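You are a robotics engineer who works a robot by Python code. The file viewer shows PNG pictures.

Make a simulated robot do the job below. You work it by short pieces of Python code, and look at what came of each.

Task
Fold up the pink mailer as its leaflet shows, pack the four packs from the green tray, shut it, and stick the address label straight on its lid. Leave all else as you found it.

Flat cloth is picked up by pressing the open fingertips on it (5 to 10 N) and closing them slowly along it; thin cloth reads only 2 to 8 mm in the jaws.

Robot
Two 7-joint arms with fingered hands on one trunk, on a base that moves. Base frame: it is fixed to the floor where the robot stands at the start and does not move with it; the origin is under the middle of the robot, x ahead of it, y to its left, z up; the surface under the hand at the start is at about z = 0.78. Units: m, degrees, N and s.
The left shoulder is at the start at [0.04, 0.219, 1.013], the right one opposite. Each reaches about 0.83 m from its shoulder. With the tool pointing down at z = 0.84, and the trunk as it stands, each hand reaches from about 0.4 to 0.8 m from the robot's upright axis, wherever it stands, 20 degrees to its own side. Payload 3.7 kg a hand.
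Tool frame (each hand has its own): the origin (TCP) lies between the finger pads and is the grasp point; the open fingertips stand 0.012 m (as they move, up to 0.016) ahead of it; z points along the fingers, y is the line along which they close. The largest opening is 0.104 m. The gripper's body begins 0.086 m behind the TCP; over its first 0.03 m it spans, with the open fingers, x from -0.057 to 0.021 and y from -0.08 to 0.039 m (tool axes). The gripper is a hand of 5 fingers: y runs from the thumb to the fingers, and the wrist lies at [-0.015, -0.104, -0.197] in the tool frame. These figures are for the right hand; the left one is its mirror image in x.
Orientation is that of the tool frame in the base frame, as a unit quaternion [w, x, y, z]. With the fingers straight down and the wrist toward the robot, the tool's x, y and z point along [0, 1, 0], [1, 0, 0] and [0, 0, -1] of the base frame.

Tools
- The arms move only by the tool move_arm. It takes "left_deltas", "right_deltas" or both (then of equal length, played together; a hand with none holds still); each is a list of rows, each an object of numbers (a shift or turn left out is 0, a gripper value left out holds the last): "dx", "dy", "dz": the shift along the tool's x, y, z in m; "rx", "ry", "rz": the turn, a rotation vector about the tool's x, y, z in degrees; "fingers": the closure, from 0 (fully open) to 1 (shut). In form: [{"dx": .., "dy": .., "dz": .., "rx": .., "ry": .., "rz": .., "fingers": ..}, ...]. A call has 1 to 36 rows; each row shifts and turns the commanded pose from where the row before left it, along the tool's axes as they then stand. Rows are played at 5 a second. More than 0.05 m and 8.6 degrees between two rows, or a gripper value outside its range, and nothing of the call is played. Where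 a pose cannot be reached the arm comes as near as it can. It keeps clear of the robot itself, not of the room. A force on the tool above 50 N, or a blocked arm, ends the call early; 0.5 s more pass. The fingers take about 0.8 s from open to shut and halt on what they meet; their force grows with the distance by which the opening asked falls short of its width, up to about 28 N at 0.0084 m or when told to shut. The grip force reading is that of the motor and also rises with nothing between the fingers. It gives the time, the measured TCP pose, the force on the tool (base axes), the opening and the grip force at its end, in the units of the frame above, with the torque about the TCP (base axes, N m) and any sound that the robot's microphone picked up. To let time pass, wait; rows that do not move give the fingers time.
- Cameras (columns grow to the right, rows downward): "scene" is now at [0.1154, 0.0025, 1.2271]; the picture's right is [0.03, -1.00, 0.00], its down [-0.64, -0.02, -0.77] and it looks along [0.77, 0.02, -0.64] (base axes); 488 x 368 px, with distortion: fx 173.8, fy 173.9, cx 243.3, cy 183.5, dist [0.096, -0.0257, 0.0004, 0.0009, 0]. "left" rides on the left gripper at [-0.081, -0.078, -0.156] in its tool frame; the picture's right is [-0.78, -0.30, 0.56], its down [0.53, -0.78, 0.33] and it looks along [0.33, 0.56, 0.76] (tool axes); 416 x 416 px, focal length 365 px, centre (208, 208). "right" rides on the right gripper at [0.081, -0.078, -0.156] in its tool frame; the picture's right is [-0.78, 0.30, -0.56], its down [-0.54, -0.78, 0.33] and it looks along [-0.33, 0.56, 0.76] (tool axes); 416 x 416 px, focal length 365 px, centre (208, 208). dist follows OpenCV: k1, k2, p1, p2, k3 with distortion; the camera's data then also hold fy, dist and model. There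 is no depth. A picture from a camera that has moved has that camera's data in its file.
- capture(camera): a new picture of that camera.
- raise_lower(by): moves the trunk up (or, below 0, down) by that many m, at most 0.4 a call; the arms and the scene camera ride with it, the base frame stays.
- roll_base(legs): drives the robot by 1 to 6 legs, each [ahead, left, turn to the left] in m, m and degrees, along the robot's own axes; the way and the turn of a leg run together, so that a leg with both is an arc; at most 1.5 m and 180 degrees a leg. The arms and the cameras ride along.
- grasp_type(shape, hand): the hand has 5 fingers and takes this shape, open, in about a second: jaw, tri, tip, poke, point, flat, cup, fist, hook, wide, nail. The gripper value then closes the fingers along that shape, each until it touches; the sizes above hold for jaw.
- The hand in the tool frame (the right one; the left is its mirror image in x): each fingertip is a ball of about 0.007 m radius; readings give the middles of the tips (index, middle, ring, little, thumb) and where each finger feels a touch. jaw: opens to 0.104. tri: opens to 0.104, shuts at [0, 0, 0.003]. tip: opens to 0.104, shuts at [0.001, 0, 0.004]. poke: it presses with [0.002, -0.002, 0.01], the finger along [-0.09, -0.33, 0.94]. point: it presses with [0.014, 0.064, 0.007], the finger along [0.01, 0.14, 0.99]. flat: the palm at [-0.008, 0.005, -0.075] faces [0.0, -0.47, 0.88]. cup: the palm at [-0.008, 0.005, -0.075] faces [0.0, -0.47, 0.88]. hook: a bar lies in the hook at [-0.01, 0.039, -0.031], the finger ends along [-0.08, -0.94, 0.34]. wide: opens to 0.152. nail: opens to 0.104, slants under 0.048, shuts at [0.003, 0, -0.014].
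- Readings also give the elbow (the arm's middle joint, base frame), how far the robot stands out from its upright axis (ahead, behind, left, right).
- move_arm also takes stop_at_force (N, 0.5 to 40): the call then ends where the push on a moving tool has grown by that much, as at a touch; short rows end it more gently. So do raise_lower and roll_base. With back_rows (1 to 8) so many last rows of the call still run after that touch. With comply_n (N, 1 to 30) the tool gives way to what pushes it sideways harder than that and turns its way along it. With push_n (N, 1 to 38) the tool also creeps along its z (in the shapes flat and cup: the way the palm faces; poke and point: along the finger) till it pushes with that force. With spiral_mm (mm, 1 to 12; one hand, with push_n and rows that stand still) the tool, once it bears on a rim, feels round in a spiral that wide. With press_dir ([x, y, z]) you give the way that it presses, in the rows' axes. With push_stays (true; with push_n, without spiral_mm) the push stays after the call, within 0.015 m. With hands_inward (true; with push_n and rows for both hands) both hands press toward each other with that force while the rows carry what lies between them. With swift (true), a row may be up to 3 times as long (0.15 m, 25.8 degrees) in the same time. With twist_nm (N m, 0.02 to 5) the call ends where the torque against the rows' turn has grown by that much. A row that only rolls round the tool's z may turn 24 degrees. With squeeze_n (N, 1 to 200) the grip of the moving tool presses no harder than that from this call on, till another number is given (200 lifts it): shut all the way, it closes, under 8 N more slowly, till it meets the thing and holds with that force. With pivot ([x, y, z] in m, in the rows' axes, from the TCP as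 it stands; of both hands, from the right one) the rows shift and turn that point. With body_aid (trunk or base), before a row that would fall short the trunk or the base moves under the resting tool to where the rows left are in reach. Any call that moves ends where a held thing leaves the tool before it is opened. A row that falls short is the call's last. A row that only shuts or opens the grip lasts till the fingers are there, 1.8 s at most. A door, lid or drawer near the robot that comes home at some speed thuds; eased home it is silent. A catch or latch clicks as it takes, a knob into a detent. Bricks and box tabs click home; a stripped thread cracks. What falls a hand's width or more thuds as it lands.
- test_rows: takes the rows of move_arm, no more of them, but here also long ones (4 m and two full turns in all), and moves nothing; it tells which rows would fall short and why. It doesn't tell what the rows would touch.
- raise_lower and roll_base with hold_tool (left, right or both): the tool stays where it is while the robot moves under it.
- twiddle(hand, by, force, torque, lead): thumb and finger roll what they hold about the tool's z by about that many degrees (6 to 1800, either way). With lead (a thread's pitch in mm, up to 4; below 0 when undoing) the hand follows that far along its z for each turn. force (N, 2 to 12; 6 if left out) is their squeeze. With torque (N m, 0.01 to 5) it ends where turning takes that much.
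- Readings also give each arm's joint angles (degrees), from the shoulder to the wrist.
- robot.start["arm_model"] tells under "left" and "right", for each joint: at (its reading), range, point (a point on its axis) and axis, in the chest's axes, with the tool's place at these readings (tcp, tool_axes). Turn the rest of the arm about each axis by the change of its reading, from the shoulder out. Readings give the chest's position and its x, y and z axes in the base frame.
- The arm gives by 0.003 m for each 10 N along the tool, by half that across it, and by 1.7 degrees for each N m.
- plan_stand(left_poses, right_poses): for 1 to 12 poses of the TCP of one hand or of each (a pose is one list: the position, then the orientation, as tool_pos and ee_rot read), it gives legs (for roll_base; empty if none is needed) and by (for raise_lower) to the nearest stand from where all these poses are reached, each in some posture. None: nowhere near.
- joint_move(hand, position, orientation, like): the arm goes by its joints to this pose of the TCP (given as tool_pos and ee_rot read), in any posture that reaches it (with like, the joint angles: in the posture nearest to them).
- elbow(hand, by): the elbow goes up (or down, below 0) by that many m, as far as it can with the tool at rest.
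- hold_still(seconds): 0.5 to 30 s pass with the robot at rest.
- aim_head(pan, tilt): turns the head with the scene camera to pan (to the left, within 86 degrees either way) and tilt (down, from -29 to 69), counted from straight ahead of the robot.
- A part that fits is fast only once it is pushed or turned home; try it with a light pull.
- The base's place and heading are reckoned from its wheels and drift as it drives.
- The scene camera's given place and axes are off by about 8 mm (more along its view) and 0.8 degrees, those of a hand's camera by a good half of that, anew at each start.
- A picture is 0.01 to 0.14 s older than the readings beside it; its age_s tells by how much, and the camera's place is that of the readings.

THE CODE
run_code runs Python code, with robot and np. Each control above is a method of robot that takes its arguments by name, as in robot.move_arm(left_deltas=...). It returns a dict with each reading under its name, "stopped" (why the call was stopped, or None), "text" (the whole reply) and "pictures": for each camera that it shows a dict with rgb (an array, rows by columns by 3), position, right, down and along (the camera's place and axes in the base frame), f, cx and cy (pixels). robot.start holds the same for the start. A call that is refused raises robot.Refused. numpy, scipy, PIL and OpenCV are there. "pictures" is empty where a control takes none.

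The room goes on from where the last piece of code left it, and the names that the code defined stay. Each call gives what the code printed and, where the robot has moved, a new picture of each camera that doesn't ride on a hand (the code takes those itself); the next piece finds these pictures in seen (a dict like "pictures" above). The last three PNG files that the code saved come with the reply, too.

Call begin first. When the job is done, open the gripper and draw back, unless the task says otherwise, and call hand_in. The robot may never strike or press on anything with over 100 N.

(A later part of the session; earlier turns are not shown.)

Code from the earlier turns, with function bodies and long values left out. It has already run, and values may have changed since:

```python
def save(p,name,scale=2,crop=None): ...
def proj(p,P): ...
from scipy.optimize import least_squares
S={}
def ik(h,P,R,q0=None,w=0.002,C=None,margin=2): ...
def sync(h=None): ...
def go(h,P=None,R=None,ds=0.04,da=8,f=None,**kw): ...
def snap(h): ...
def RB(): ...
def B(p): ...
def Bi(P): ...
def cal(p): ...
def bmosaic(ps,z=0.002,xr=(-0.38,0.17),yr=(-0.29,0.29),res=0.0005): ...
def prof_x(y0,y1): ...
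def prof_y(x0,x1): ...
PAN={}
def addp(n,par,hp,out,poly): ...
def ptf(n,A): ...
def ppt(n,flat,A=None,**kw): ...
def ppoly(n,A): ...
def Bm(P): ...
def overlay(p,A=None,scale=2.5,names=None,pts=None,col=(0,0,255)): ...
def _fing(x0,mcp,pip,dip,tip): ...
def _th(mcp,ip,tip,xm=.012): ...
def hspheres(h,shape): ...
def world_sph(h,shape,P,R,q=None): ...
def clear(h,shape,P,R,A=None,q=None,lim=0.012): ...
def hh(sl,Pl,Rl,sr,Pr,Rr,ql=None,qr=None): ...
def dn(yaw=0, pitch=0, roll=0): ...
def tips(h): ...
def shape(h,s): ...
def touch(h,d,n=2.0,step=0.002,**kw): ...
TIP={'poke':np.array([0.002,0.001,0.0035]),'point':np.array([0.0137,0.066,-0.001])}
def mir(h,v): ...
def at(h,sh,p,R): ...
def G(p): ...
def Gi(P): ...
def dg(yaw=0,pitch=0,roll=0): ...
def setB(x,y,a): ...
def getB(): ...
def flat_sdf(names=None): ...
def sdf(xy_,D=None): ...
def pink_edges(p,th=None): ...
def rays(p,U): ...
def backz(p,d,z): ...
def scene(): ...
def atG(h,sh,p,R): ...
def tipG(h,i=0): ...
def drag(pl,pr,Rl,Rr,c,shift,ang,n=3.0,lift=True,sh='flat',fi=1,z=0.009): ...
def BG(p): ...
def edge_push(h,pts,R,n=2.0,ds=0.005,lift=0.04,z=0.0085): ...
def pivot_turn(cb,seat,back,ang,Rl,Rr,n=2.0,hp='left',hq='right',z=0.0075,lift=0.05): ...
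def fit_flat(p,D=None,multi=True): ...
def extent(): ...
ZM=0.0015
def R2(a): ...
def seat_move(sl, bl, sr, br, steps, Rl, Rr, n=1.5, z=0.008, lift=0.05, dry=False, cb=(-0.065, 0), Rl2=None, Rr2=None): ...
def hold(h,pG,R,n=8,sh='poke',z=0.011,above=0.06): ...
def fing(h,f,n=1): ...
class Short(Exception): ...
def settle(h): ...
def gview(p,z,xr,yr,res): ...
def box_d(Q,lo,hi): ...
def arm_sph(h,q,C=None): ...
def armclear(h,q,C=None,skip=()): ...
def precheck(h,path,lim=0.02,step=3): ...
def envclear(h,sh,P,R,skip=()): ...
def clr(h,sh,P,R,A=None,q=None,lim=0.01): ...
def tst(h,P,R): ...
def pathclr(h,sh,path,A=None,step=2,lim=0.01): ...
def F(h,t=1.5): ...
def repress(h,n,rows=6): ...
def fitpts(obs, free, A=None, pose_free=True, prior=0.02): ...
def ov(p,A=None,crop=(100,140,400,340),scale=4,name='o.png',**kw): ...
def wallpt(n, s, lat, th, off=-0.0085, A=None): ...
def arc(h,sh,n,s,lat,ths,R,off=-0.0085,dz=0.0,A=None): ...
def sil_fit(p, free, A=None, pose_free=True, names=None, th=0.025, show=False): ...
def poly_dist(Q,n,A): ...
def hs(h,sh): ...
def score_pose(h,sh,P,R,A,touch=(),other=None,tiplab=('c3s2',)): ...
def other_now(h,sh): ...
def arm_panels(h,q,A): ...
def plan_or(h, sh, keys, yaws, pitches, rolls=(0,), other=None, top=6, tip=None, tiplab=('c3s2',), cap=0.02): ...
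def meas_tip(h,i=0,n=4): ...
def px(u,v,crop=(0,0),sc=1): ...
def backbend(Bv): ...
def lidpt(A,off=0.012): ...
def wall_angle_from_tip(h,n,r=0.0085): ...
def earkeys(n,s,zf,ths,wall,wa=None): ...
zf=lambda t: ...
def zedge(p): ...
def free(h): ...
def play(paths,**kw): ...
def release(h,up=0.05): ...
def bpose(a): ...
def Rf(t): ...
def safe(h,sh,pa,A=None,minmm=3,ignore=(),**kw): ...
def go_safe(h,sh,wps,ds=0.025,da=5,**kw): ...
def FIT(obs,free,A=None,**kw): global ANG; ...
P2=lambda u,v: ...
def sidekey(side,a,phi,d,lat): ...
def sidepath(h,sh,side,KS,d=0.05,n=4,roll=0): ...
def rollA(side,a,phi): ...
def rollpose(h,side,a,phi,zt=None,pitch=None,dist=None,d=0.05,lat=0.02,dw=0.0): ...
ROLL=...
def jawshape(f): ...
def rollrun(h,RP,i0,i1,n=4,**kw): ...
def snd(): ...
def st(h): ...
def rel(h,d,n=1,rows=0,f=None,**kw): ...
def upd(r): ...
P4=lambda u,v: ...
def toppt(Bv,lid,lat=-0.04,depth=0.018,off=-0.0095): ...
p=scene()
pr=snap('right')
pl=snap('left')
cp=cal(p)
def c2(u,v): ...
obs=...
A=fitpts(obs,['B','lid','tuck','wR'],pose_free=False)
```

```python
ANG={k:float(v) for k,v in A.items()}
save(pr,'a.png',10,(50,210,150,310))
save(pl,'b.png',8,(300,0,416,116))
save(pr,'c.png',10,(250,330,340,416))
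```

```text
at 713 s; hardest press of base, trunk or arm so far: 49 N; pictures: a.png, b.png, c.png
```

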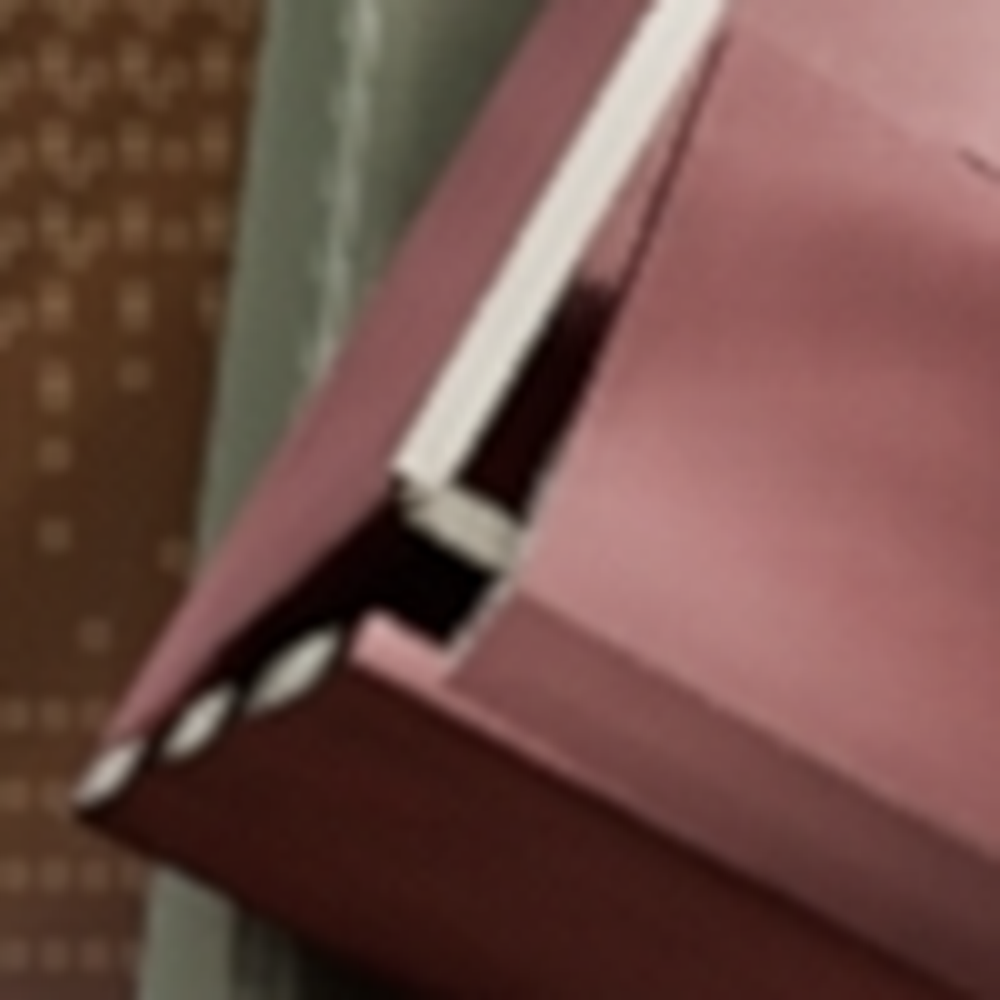

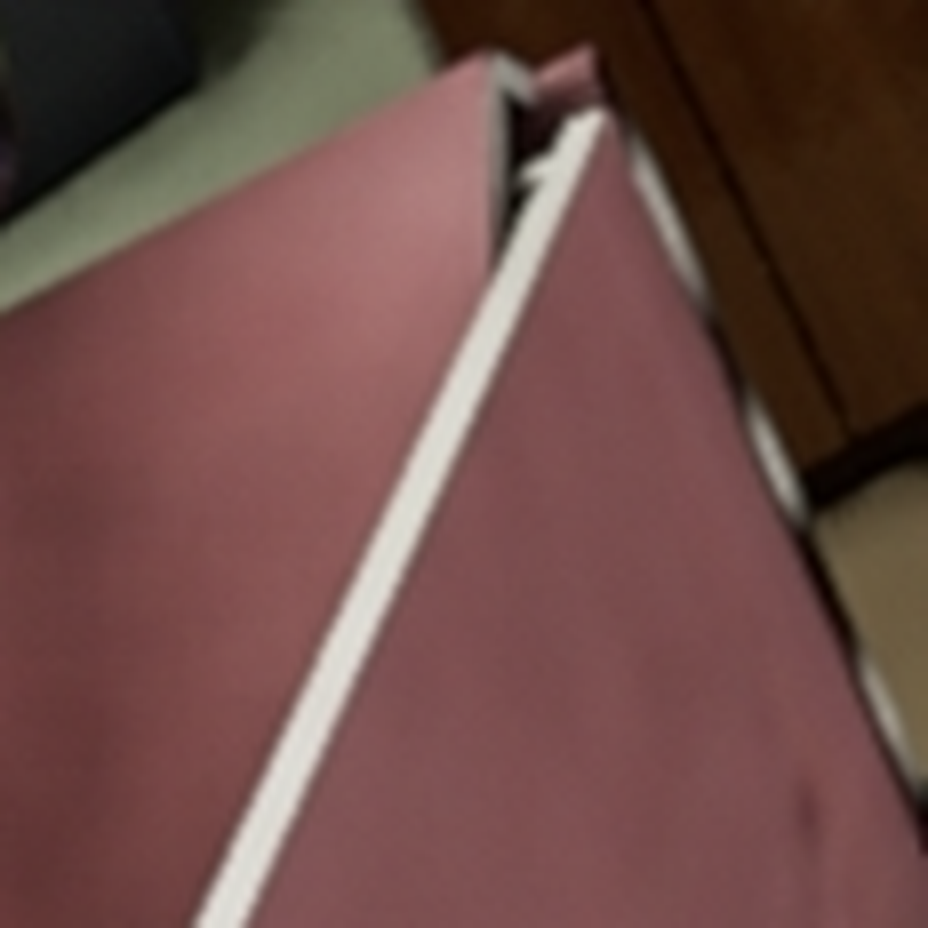

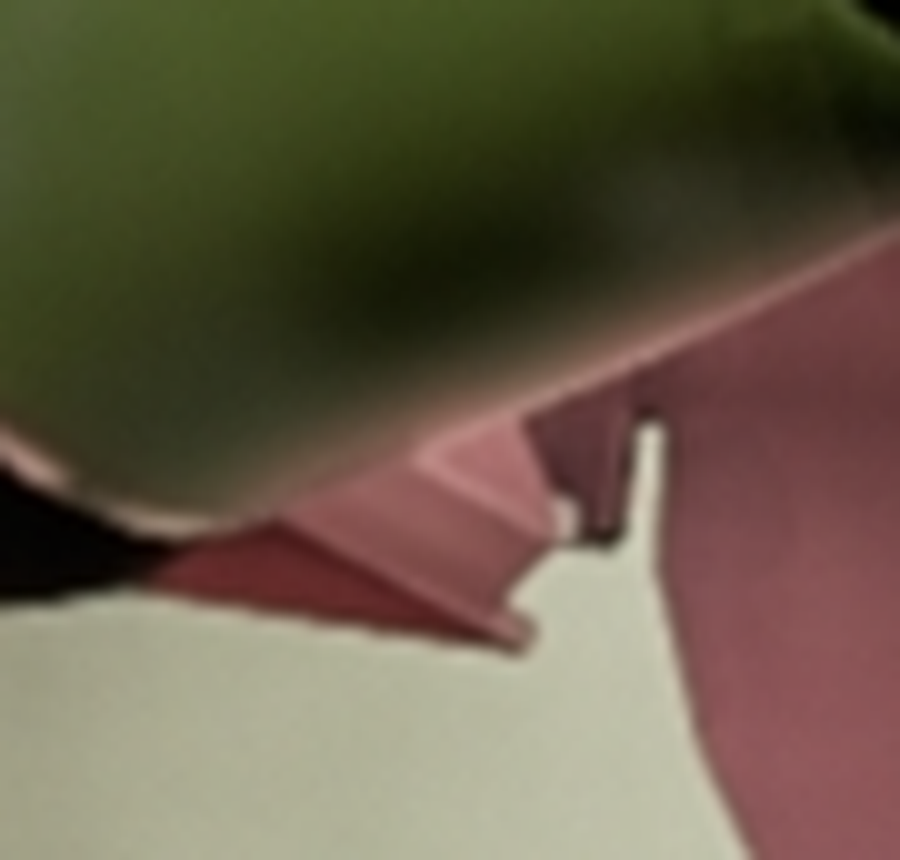

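```python
RP2=[rollpose('right','L',a,phi,d=0.056,lat=0.03) for a,phi in [(86,133),(88,145),(90,155),(90,166),(90,178)]]
for (P,R),f,A_,pt in RP2: print(Bi(P).round(4),round(f,2),round(pt,1),clr('right',jawshape(f),P,R,A_))
def toppt2(Bv,lid,tk,lat=-0.04,depth=0.018,off=-0.0095): return ppt('tuck',[-0.355+depth,lat,ZM+off],dict(ANG,B=Bv,lid=lid,tuck=tk))
KK=[(81.4,4.7,3),(86,10,5),(90,16,7),(91,22,9)]
keys=[(toppt2(*k),dict(ANG,B=k[0],lid=k[1],tuck=k[2]),('tuck',)) for k in KK]
for k in keys: print(k[0].round(3))
oth=world_sph('right',jawshape(0.9),*RP2[-1][0],S['right_joint angles'])[:2]
o=plan_or('left','point',keys,[-50,-40,-30,-20,-10],[-15,-5,5,15,25],other=oth,top=8)
for k in keys: print(clr('right',jawshape(0.9),*RP2[-1][0],k[1],lim=0.03), arm_panels('right',ik('right',*RP2[-1][0],q0=S['right_joint angles'])[0],k[1]))
```

```text
[0.03   0.0938 0.0482] 0.57 0.0 {'eFL': (3, 'c4s2'), 'sL': (-5, 'c4s1'), 'rL': (-4, 'c4s1'), 'iL': (-2, 'c1s2')}
[0.03   0.0968 0.0371] 0.63 0.0 {'eFL': (2, 'c4s2'), 'sL': (-2, 'c4s2'), 'rL': (0, 'c4s1'), 'iL': (-2, 'c1s2'), 'table': (25, 'c1s2')}
[0.03   0.1001 0.0293] 0.69 0.0 {'eFL': (2, 'c4s2'), 'sL': (-1, 'c4s2'), 'rL': (5, 'c4s1'), 'iL': (-2, 'c1s2'), 'table': (18, 'c1s2')}
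[0.03   0.1049 0.0242] 0.79 0.0 {'eFL': (2, 'c4s2'), 'sL': (-1, 'c4s2'), 'rL': (8, 'c4s1'), 'iL': (-3, 'c1s2'), 'table': (13, 'c1s2')}
[0.03   0.1105 0.0208] 0.89 0.0 {'floor': (7, 'c1s2'), 'eFL': (2, 'c4s2'), 'eBL': (6, 'c3s2'), 'sL': (-1, 'c4s2'), 'iL': (-2, 'c1s2'), 'table': (9, 'c1s2')}
[-0.105 -0.04   0.263]
[-0.064 -0.04   0.264]
[-0.024 -0.04   0.259]
[ 0.001 -0.04   0.251]
(-30, -15, 0) clear 11 tuck c4s2 0 arm (0.287, 'table') 0.181 tuck [67.0, 46.0, -31.0, 93.0, 76.0, -109.0, -8.0]
(-20, -15, 0) clear 11 tuck c4s2 0 arm (0.279, 'table') 0.181 tuck [65.0, 45.0, -28.0, 98.0, 72.0, -111.0, 3.0]
(-40, -15, 0) clear 11 tuck c0s0 0 arm (0.282, 'leaf') 0.178 tuck [70.0, 46.0, -34.0, 88.0, 79.0, -108.0, -19.0]
(-50, -15, 0) clear 11 tuck c0s0 0 arm (0.275, 'leaf') 0.174 tuck [73.0, 45.0, -37.0, 82.0, 82.0, -108.0, -31.0]
(-10, -15, 0) clear 10 tuck c4s2 0 arm (0.27, 'table') 0.181 tuck [63.0, 44.0, -27.0, 102.0, 68.0, -114.0, 15.0]
(-30, -5, 0) clear 10 tuck c3s1 0 arm (0.267, 'table') 0.184 tuck [57.0, 51.0, -23.0, 100.0, 78.0, -100.0, -9.0]
(-20, -5, 0) clear 10 tuck c3s1 0 arm (0.255, 'table') 0.188 tuck [54.0, 49.0, -19.0, 106.0, 71.0, -103.0, 3.0]
(-10, -5, 0) clear 9 tuck c3s1 0 arm (0.242, 'table') 0.187 tuck [52.0, 45.0, -15.0, 111.0, 63.0, -109.0, 13.0]
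{'floor': (7, 'c1s2'), 'F': (28, 'c0s0'), 'eFL': (2, 'c4s2'), 'eBL': (6, 'c3s2'), 'sL': (-3, 'c4s2'), 'rL': (5, 'c4s0'), 'iL': (-9, 'c0s0'), 'table': (9, 'c1s2')} (0.06995397587295492, 'wL')
{'floor': (7, 'c1s2'), 'F': (28, 'c0s0'), 'eFL': (2, 'c4s2'), 'eBL': (6, 'c3s2'), 'sL': (-3, 'c4s2'), 'rL': (5, 'c4s0'), 'iL': (-9, 'c0s0'), 'table': (9, 'c1s2')} (0.0477432875898611, 'wL')
{'floor': (7, 'c1s2'), 'F': (28, 'c0s0'), 'eFL': (2, 'c4s2'), 'eBL': (6, 'c3s2'), 'lid': (28, 'palm'), 'wL': (16, 'wrist'), 'sL': (-3, 'c4s2'), 'rL': (5, 'c4s0'), 'iL': (-9, 'c0s0'), 'table': (9, 'c1s2')} (0.0298996998451605, 'wL')
{'floor': (7, 'c1s2'), 'F': (28, 'c0s0'), 'eFL': (2, 'c4s2'), 'eBL': (6, 'c3s2'), 'lid': (18, 'palm'), 'wL': (2, 'wrist'), 'sL': (-3, 'c4s2'), 'rL': (5, 'c4s0'), 'iL': (-9, 'c0s0'), 'table': (9, 'c1s2')} (0.02274424830704569, 'wL')
at 713 s; hardest press of base, trunk or arm so far: 49 N; pictures: none, as the robot has not moved
```

```python
go_safe('left','poke',[at('left','poke',[0.02,-0.05,0.12],dg(-70,25))])
go_safe('left','poke',[at('left','poke',[0.05,-0.09,0.24],dg(-40,5))])
shape('left','point');sync('left')
Rk=dg(-30,-8)
go_safe('left','point',[at('left','point',[-0.02,-0.05,0.31],Rk),at('left','point',[-0.115,-0.04,0.305],Rk)])
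go_safe('left','point',[at('left','point',[-0.115,-0.04,0.263],Rk)])
st('left');print(S['left_joint angles'])
```

```text
[-0.058  -0.0622  0.271 ] gap 0.0 grip 0.1 F [-0.3  0.5 -0.6] []
[77.2, 34.9, -42.5, 74.6, 72.0, -95.9, -11.6]
at 721 s; hardest press of base, trunk or arm so far: 49 N; pictures: scene
```

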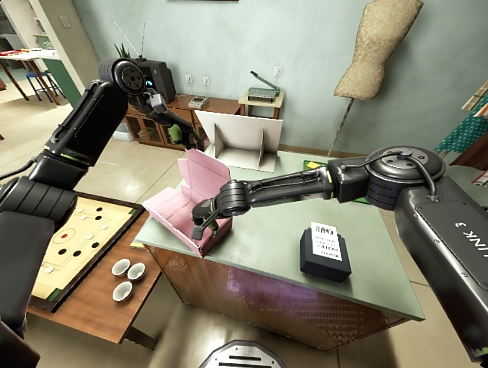

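```python
upd(robot.move_arm(right_deltas=[{'fingers':0.47}]*2,squeeze_n=14))
P0,R0=RP2[0][0]
Pa=P0+RB()@[0,0.003,0]
go('right',Pa+[0,0,0.04],R0,quiet=True);go('right',Pa,R0,ds=0.01,quiet=True);st('right')
RP2t=[((Pa,R0),0.47,None)]+[(a,b,c) for a,b,c,d in RP2]
rollrun('right',RP2t,0,2,n=3);st('right')
for k in keys[:3]:
    go('left',*at('left','point',k[0],Rk),ds=0.008,quiet=True);st('left')
p=scene();pr=snap('right')
ov(p,dict(rollA('L',88,145),B=90,lid=16,tuck=7),crop=(120,110,280,280),scale=6,name='a.png');ov(pr,dict(rollA('L',88,145),B=90,lid=16,tuck=7),crop=None,scale=2,name='b.png')
```

```text
[0.0295 0.0978 0.0466] gap 0.0538 grip 0.0 F [-0.6 -0.7  0.5] []
[0.0308 0.0956 0.0368] gap 0.0374 grip 0.1 F [0.7 0.7 1.1] []
[-0.0463 -0.0624  0.2724] gap 0.0 grip 0.1 F [-0.5 -0.  -0.4] []
[-0.0044 -0.0608  0.2737] gap 0.0 grip 0.1 F [-0.2 -0.5  0.2] []
[ 0.0344 -0.0621  0.2706] gap 0.096 grip 0.0 F [-1.  -0.4  0.6] []
at 729 s; hardest press of base, trunk or arm so far: 49 N; pictures: scene, a.png, b.png
```

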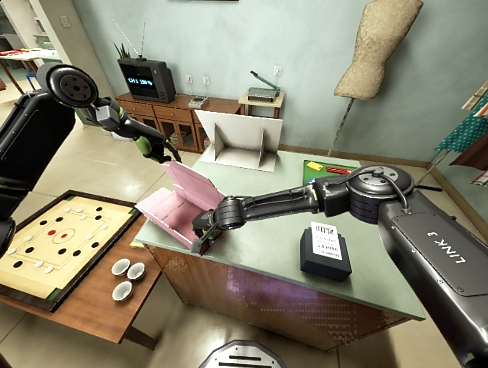

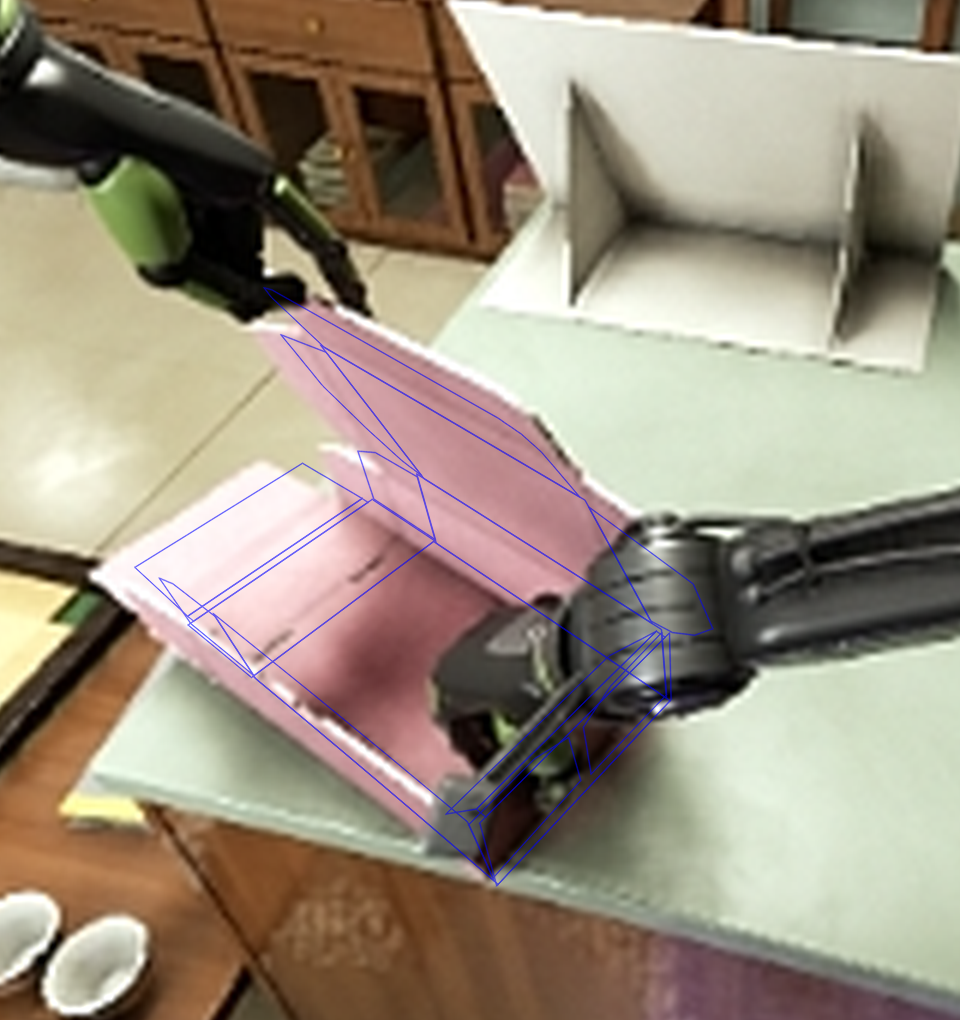

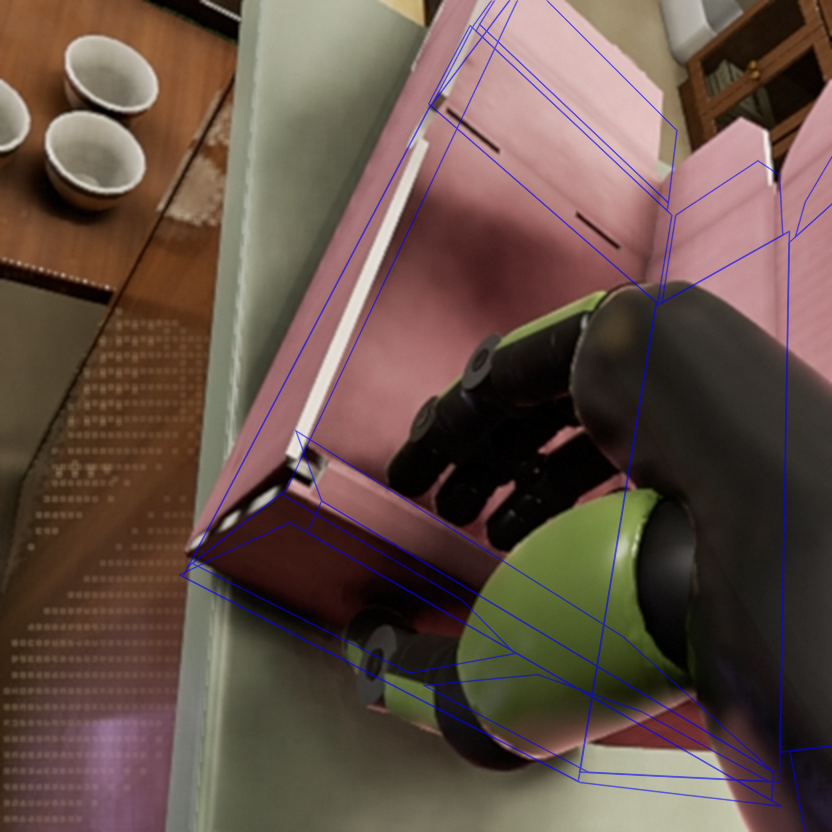

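```python
from scipy.spatial.transform import Rotation as Rot
def fit6(obs,free,A=None,prior=0.02,tilt=True):
    A=dict(ANG if A is None else A);a0=np.array([A[k] for k in free])
    def f(x):
        A2=dict(A,**dict(zip(free,x[6:])));Rr=Rot.from_rotvec(np.radians(x[3:6])).as_matrix()
        e=[(proj(p,Bm(Rr@ppt(n,[fl_[0],fl_[1],fl_[2] if len(fl_)>2 else ZM],A2)+x[:3]))-np.array(u))*(2 if p.get('dist') is not None else 1) for p,n,fl_,u in obs]
        return np.r_[np.concatenate(e),(x[6:]-a0)*prior,x[:6]*np.array([30,30,100 if tilt else 1e5,0.1 if tilt else 100,0.1 if tilt else 100,0.1])]
    s=least_squares(f,np.r_[np.zeros(6),a0],x_scale=[.001]*3+[.3]*3+[1]*len(free),loss='soft_l1');e=f(s.x)
    print('shift',s.x[:3].round(4),'rot',s.x[3:6].round(1),{k:round(float(v),1) for k,v in zip(free,s.x[6:])},'res',np.hypot(*e[:2*len(obs)].reshape(-1,2).T).round(1));return s.x
cr=cal(pr);cp=cal(p)
def c2(u,v): return (120+u/6-0.5,110+v/6-0.5)
obs=[(cr,'floor',(0.075,0.116),P2(188,553)),(cr,'F',(0.1455,0.112),P2(296,456)),(cr,'floor',(0.036,-0.109),P2(473,130)),(cr,'floor',(-0.036,-0.109),P2(598,231)),
(cr,'eBR',(-0.128,-0.182),P2(743,119)),(cr,'iR',(-0.068,-0.263),P2(662,97)),(cp,'iR',(-0.068,-0.263),c2(263,463)),(cp,'iR',(0.068,-0.263),c2(92,573)),(cp,'eBR',(-0.128,-0.182),c2(322,447)),(cp,'wR',(-0.262,-0.167),c2(247,326))]
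x=fit6(obs,['F','B','lid'],dict(ANG,B=88,lid=16))
```

```text
shift [ 0.0076 -0.0095  0.004 ] rot [-0.5 -1.2  3. ] {'F': 85.0, 'B': 92.0, 'lid': 12.8} res [0.  0.2 4.4 2.8 1.  3.5 1.8 1.5 2.2 2.2]
at 729 s; hardest press of base, trunk or arm so far: 49 N; pictures: none, as the robot has not moved
```

```python
for i in (2,3,4):
    rollrun('right',RP2t,i,i+1,n=4);st('right');st('left')
pr=snap('right');p=scene()
A2=dict(rollA('L',90,180),B=90,lid=16,tuck=7)
ov(p,A2,crop=(120,110,280,280),scale=6,name='a.png');ov(pr,A2,crop=None,scale=2,name='b.png')
```

```text
[0.0314 0.0997 0.0289] gap 0.0295 grip 0.0 F [ 0.1 -0.2  0.8] []
[ 0.0341 -0.0619  0.2706] gap 0.096 grip 0.0 F [-0.5 -1.   1.5] []
[0.0306 0.1033 0.0249] gap 0.0197 grip 3.8 F [ 0.7 -0.5  0.7] []
[ 0.0343 -0.0618  0.2705] gap 0.096 grip 0.1 F [-0.7 -1.2  0.2] []
[0.032  0.1097 0.0223] gap 0.0121 grip 9.2 F [1.6 0.9 0.8] []
[ 0.0342 -0.0618  0.2708] gap 0.0 grip 0.0 F [-0.5  0.9  0.2] []
at 734 s; hardest press of base, trunk or arm so far: 49 N; pictures: scene, a.png, b.png
```

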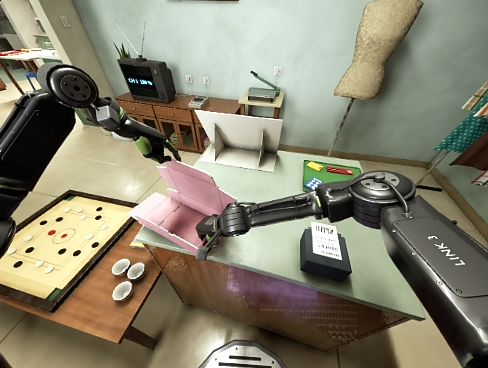

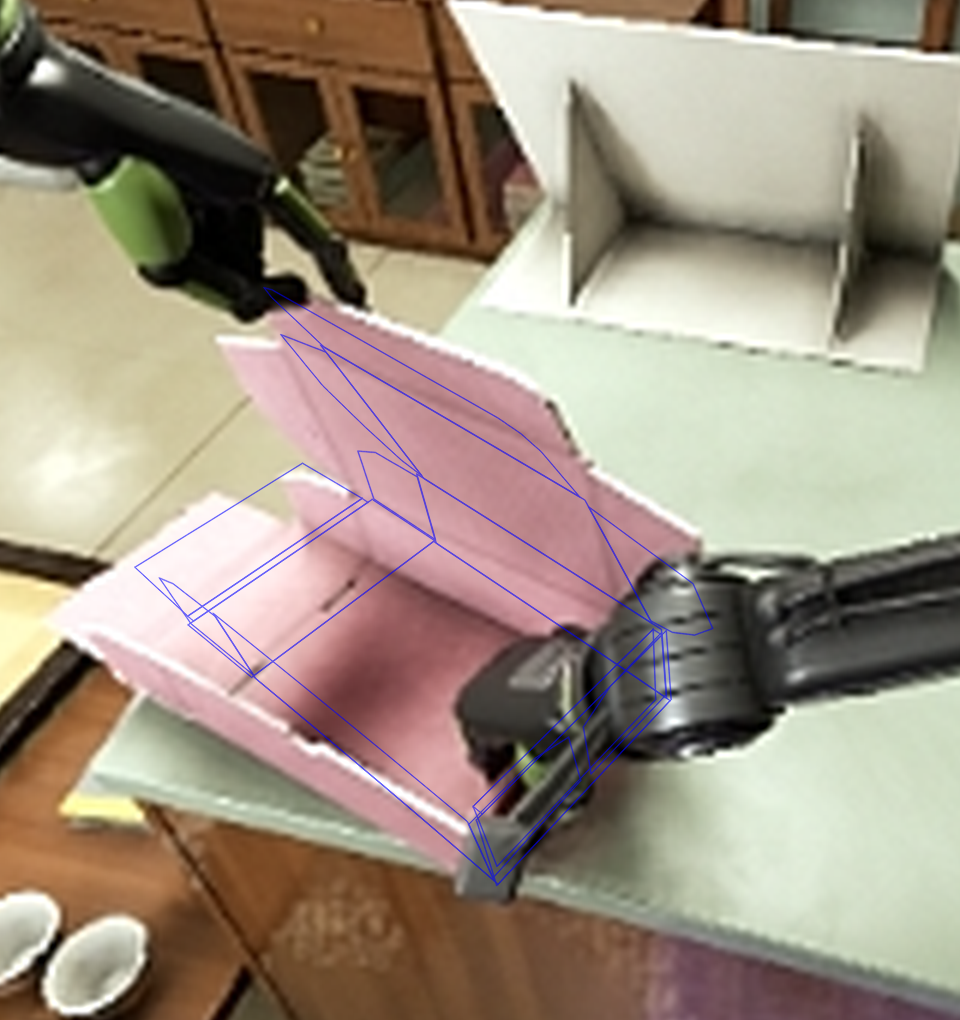

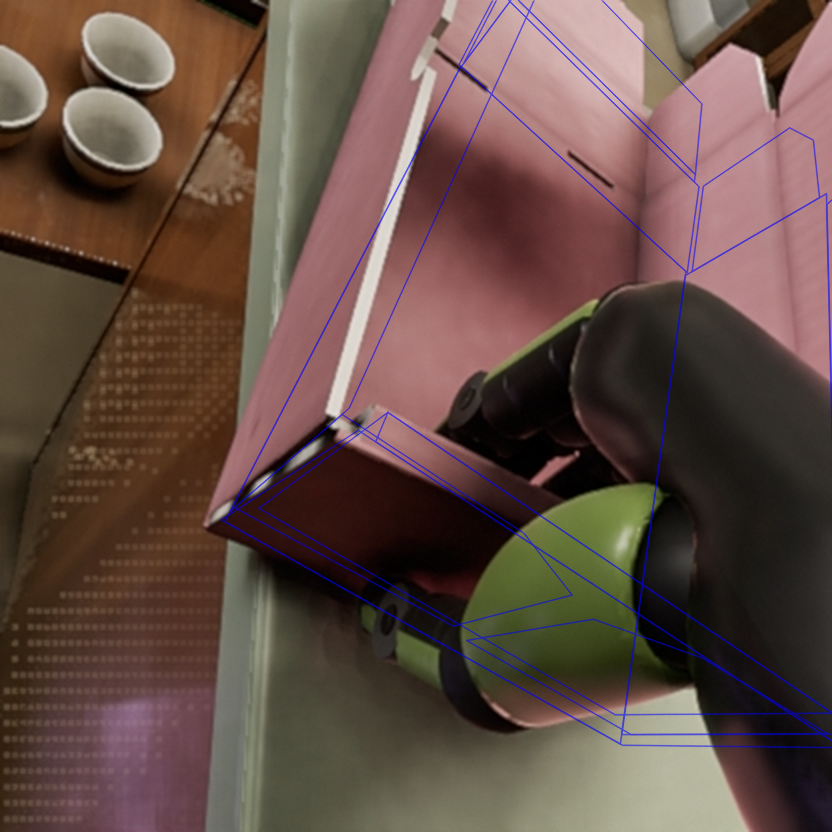

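```python
cr=cal(pr);cp=cal(p)
obs=[(cr,'floor',(0.075,0.116),P2(205,525)),(cr,'F',(0.1455,0.112),P2(333,414)),(cr,'floor',(0.036,-0.109),P2(463,71)),(cr,'floor',(-0.036,-0.109),P2(590,169)),
(cr,'eBR',(-0.128,-0.182),P2(730,44)),(cr,'iR',(-0.068,-0.263),P2(643,20)),(cp,'iR',(-0.068,-0.263),c2(217,493)),(cp,'iR',(0.068,-0.263),c2(46,620)),(cp,'eBR',(-0.128,-0.182),c2(283,476)),(cp,'wR',(-0.262,-0.167),c2(217,339))]
x=fit6(obs,['F','B','lid'],dict(ANG,B=88,lid=16))
save(pr,'a.png',10,(140,180,230,260))
upd(robot.move_arm(right_deltas=[{'fingers':0.95},{'fingers':1.0},{'fingers':1.0}],squeeze_n=16));st('right');st('left')
print(S['text'])
pr=snap('right');save(pr,'b.png',2);save(pr,'c.png',10,(140,180,230,260))
```

```text
shift [ 0.0205 -0.0072  0.0011] rot [-0.5 -0.5  8.3] {'F': 87.0, 'B': 92.1, 'lid': 6.6} res [0.2 0.  0.7 3.  2.5 0.4 1.8 2.  0.9 2.3]
[0.0311 0.1098 0.0226] gap 0.0104 grip 16.1 F [0.5 1.5 1. ] []
[ 0.034  -0.0618  0.2708] gap 0.0 grip 0.1 F [-1.8 -0.   0.8] []
t: 735.0
left_tool_pos: [0.5463, 0.408, 1.0508]
left_ee_rot: [-0.063, 0.933, 0.352, -0.025]
left_ft_force: [1.4, -1.2, 0.8]
left_mean force: [0.4, -0.49, 0.18]
left_wrist_torque: [0.0, -0.03, 0.02]
left_finger_gap: 0.0
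left_grip_force: 0.1
left_shape: point
left_fingertips: [[-0.0133, 0.0635, 0.0001], [0.0093, -0.0079, -0.0573], [0.0244, -0.0094, -0.0627], [0.0373, -0.0094, -0.0668], [-0.0181, 0.0302, -0.0273]]
left_touch: [[-0.0155, 0.057, 0.0029], -, -, -, -]
left_joint angles: [69.8, 50.4, -37.4, 93.3, 81.1, -97.5, -7.7]
left_elbow: [0.3073, 0.6083, 1.0899]
right_tool_pos: [0.4363, 0.2763, 0.8026]
right_ee_rot: [-0.003, 0.347, 0.938, -0.003]
right_ft_force: [-1.4, -0.8, 1.0]
right_mean force: [-1.15, 0.54, 0.91]
right_wrist_torque: [-0.01, 0.04, 0.2]
right_finger_gap: 0.0104
right_grip_force: 16.1
right_shape: jaw
right_fingertips: [[0.006, 0.0088, 0.0029], [-0.0118, 0.0112, 0.0032], [-0.027, 0.0129, -0.0002], [-0.0433, 0.0139, -0.0117], [0.0004, -0.0099, 0.0019]]
right_touch: [[0.0057, 0.0036, 0.0028], [-0.0107, 0.0063, 0.003], [-0.028, 0.0078, 0.0007], [-0.0431, 0.0085, -0.0128], [0.0017, -0.0043, 0.0019]]
right_joint angles: [84.2, 5.0, -111.3, 94.4, 50.8, -42.0, 54.3]
right_elbow: [0.3352, -0.0832, 1.1105]
right joints allow a turn about the tool's z of: [100.0, -20.0]
trunk travel left (down, up): [-0.387, 0.085]
robot x, y, heading: [0.0062, 0.1872, -6.7]
stands out: [0.573, 0.353, 0.535, 0.287]
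chest position: [0.0124, 0.1879, 1.1478]
chest axes: [[0.9929, -0.1187, -0.0023], [0.1187, 0.9929, -0.0016], [0.0024, 0.0014, 1.0]]
head pan, tilt: [2.9, 42.1]
hardest press of base, trunk or arm so far: 49 N
stops so far: 1
at 736 s; hardest press of base, trunk or arm so far: 49 N; pictures: scene, a.png, b.png, c.png
```

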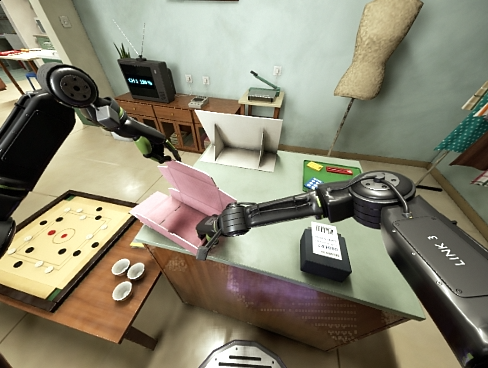

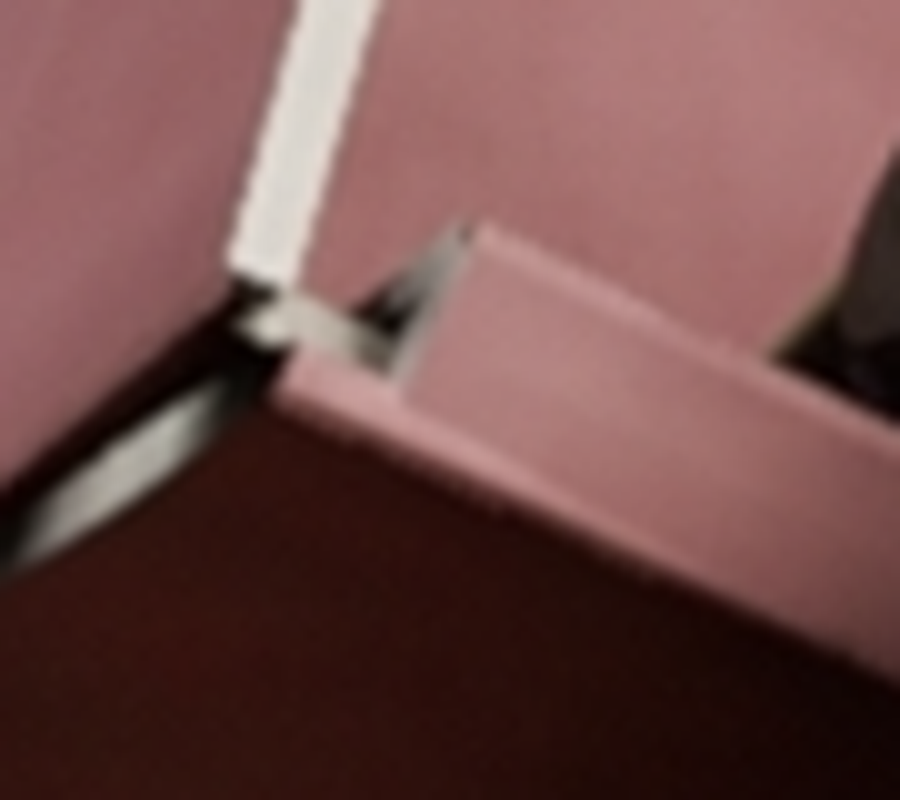

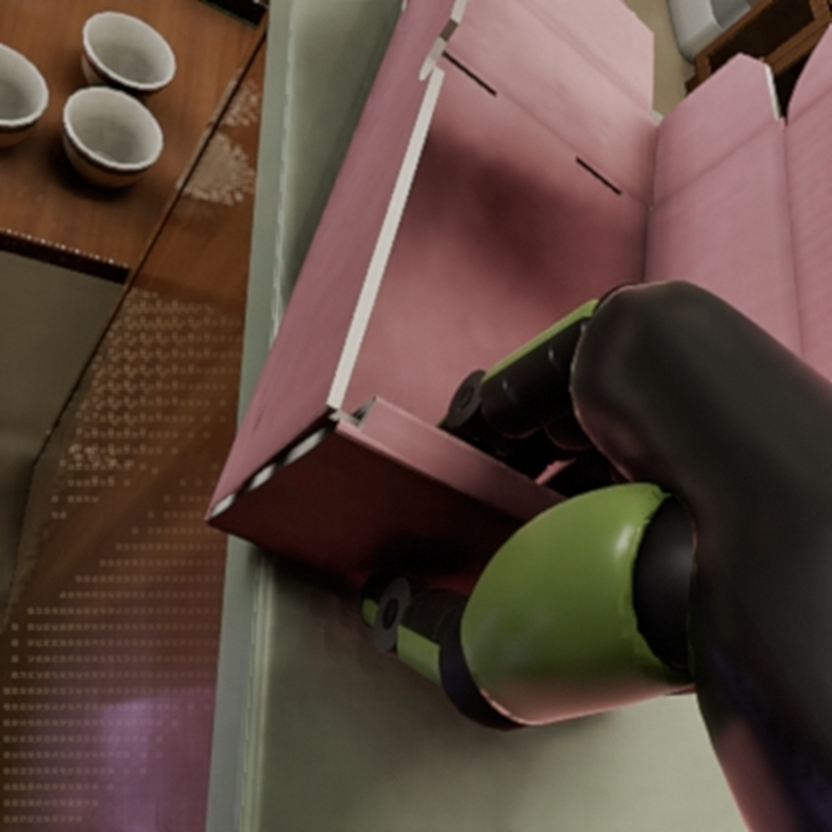

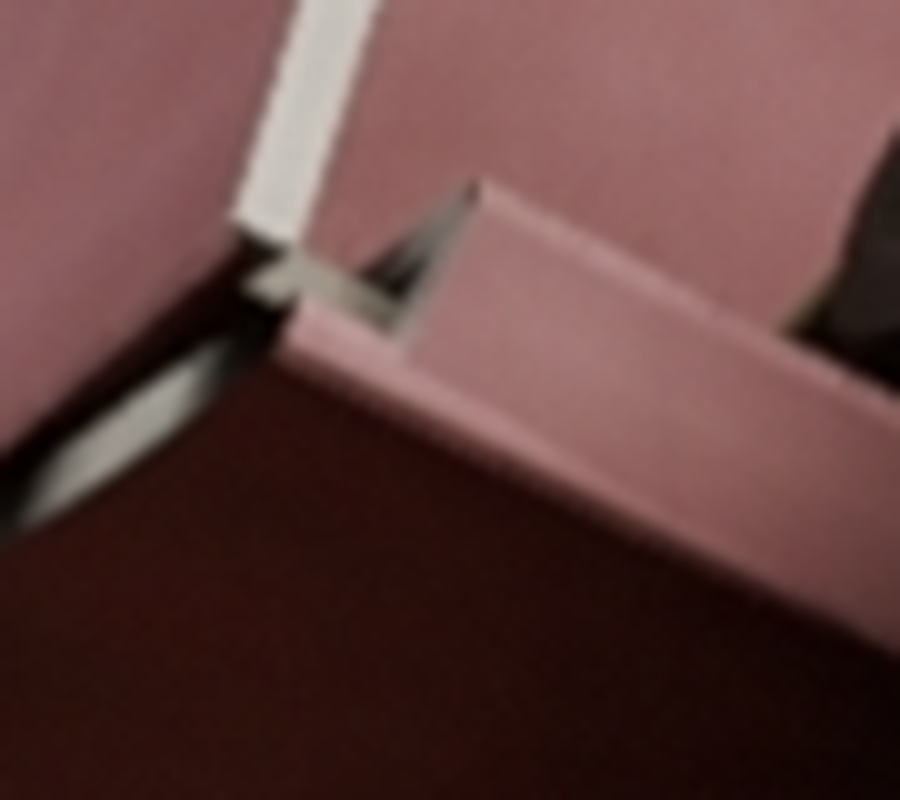

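```python
for i in range(4):
    rel('right',[0,0,-0.002],n=1,rows=1);st('right')
print(S['right_touch'],S['right_fingertips'])
pr=snap('right');save(pr,'b.png',2);save(pr,'c.png',10,(140,170,230,250))
```

```text
[0.0317 0.1089 0.0224] gap 0.0105 grip 15.7 F [-0.3  0.9  2.7] []
[0.0317 0.1088 0.0221] gap 0.0105 grip 16.0 F [0.9 1.3 7. ] []
[0.0307 0.1103 0.0212] gap 0.0104 grip 15.6 F [-0.2  3.3 10.5] []
[0.0307 0.1101 0.0208] gap 0.0115 grip 15.7 F [ 0.7  4.7 13.1] []
[[0.0067, 0.0029, 0.0024], [-0.0109, 0.0056, 0.0014], [-0.0283, 0.0065, 0.0], [-0.0427, 0.0086, -0.0125], [0.001, -0.0052, 0.0022]] [[0.0063, 0.0076, 0.0023], [-0.0108, 0.0113, 0.0022], [-0.0271, 0.0121, 0.0006], [-0.042, 0.0134, -0.0119], [0.0004, -0.0099, 0.0019]]
at 738 s; hardest press of base, trunk or arm so far: 49 N; pictures: scene, b.png, c.png
```

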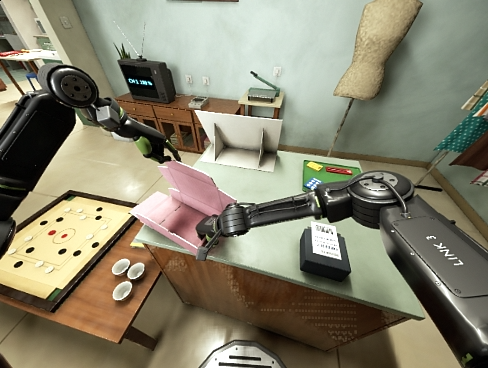

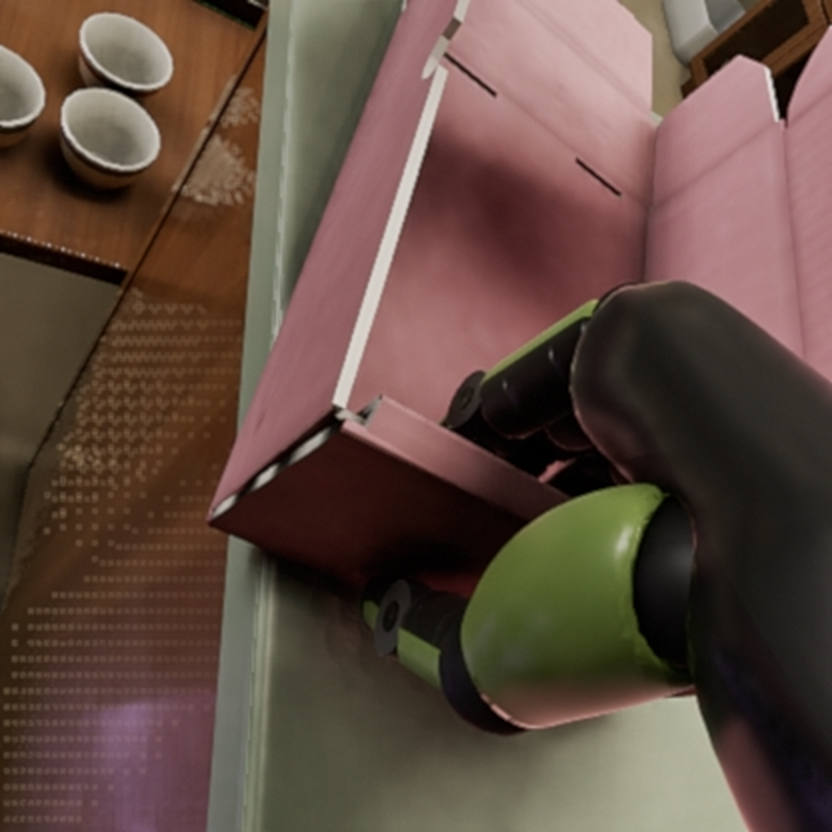

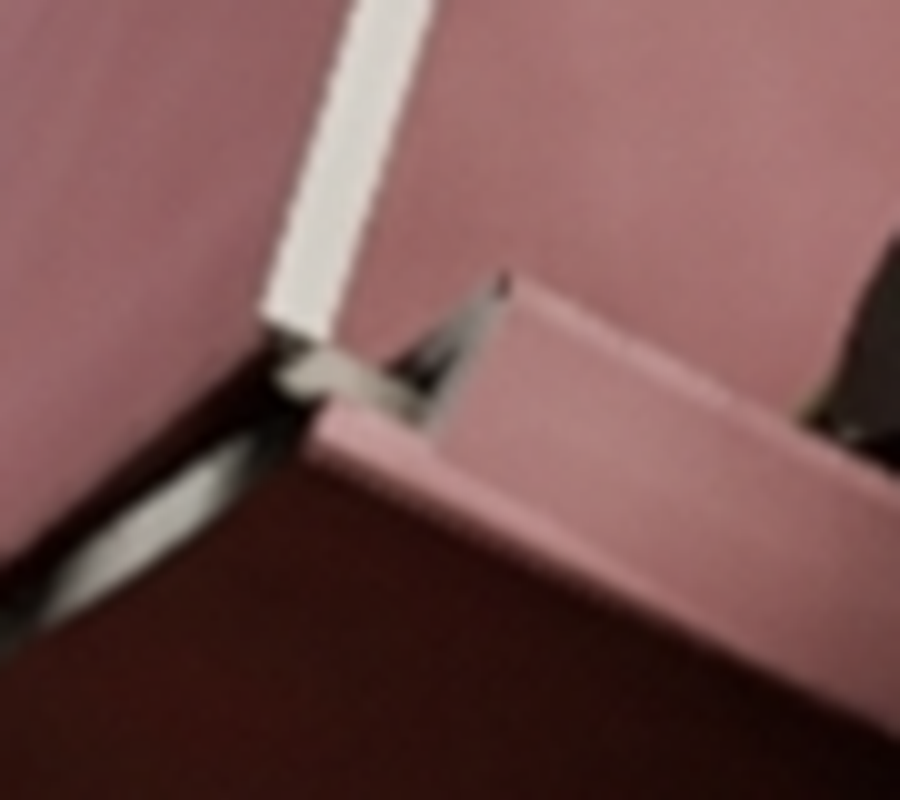

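```python
cr=cal(pr)
obs=[(cr,'floor',(0.075,0.116),P2(208,521)),(cr,'F',(0.1455,0.112),P2(339,406)),(cr,'floor',(0.036,-0.109),P2(469,74)),(cr,'floor',(-0.036,-0.109),P2(598,177)),
(cr,'eBR',(-0.128,-0.182),P2(741,56)),(cr,'iR',(-0.068,-0.263),P2(651,33))]
b_old=getB()
A=fitpts(obs,['F','B'],dict(ANG,B=90))
Z=lambda u,v:px(u,v,(140,170),10)
for nm,q in [('outer',Z(430,440)),('inner',Z(505,270)),('swall corner',Z(322,420)),('F top',Z(292,330)),('ear top',Z(320,365))]:
    print(nm,q)
def jac(pb):
    u=proj(cr,Bm(pb));return u,np.array([(proj(cr,Bm(np.array(pb)+d*0.001))-u) for d in np.eye(3)])
u,J=jac([0.071,0.115,0.0745]);print(u,J.round(2))
d=np.array(Z(505,270))-Z(430,440)
print('ridge dy,dz mm',np.linalg.solve(J[1:].T,d))
ov(pr,dict(A,sL=90,rL=90,iL=90),crop=(140,170,230,250),scale=10,name='a.png')
ov(pr,dict(A,sL=90,rL=90,iL=90),crop=None,scale=2,name='b.png')
```

```text
pose [-0.2217, 0.1596, 164.6231] {'F': np.float64(87.3), 'B': np.float64(88.4)} res [0.4 0.7 3.6 4.2 0.5 2.1]
outer (182.55, 213.55)
inner (190.05, 196.55)
swall corner (171.75, 211.55)
F top (168.75, 202.55)
ear top (171.55, 206.05)
[184.63955406 215.36038826] [[-2.36 -1.21]
 [-0.65  2.39]
 [ 1.44 -0.92]]
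ridge dy,dz mm [-6.17804546  2.43867233]
at 738 s; hardest press of base, trunk or arm so far: 49 N; pictures: a.png, b.png
```

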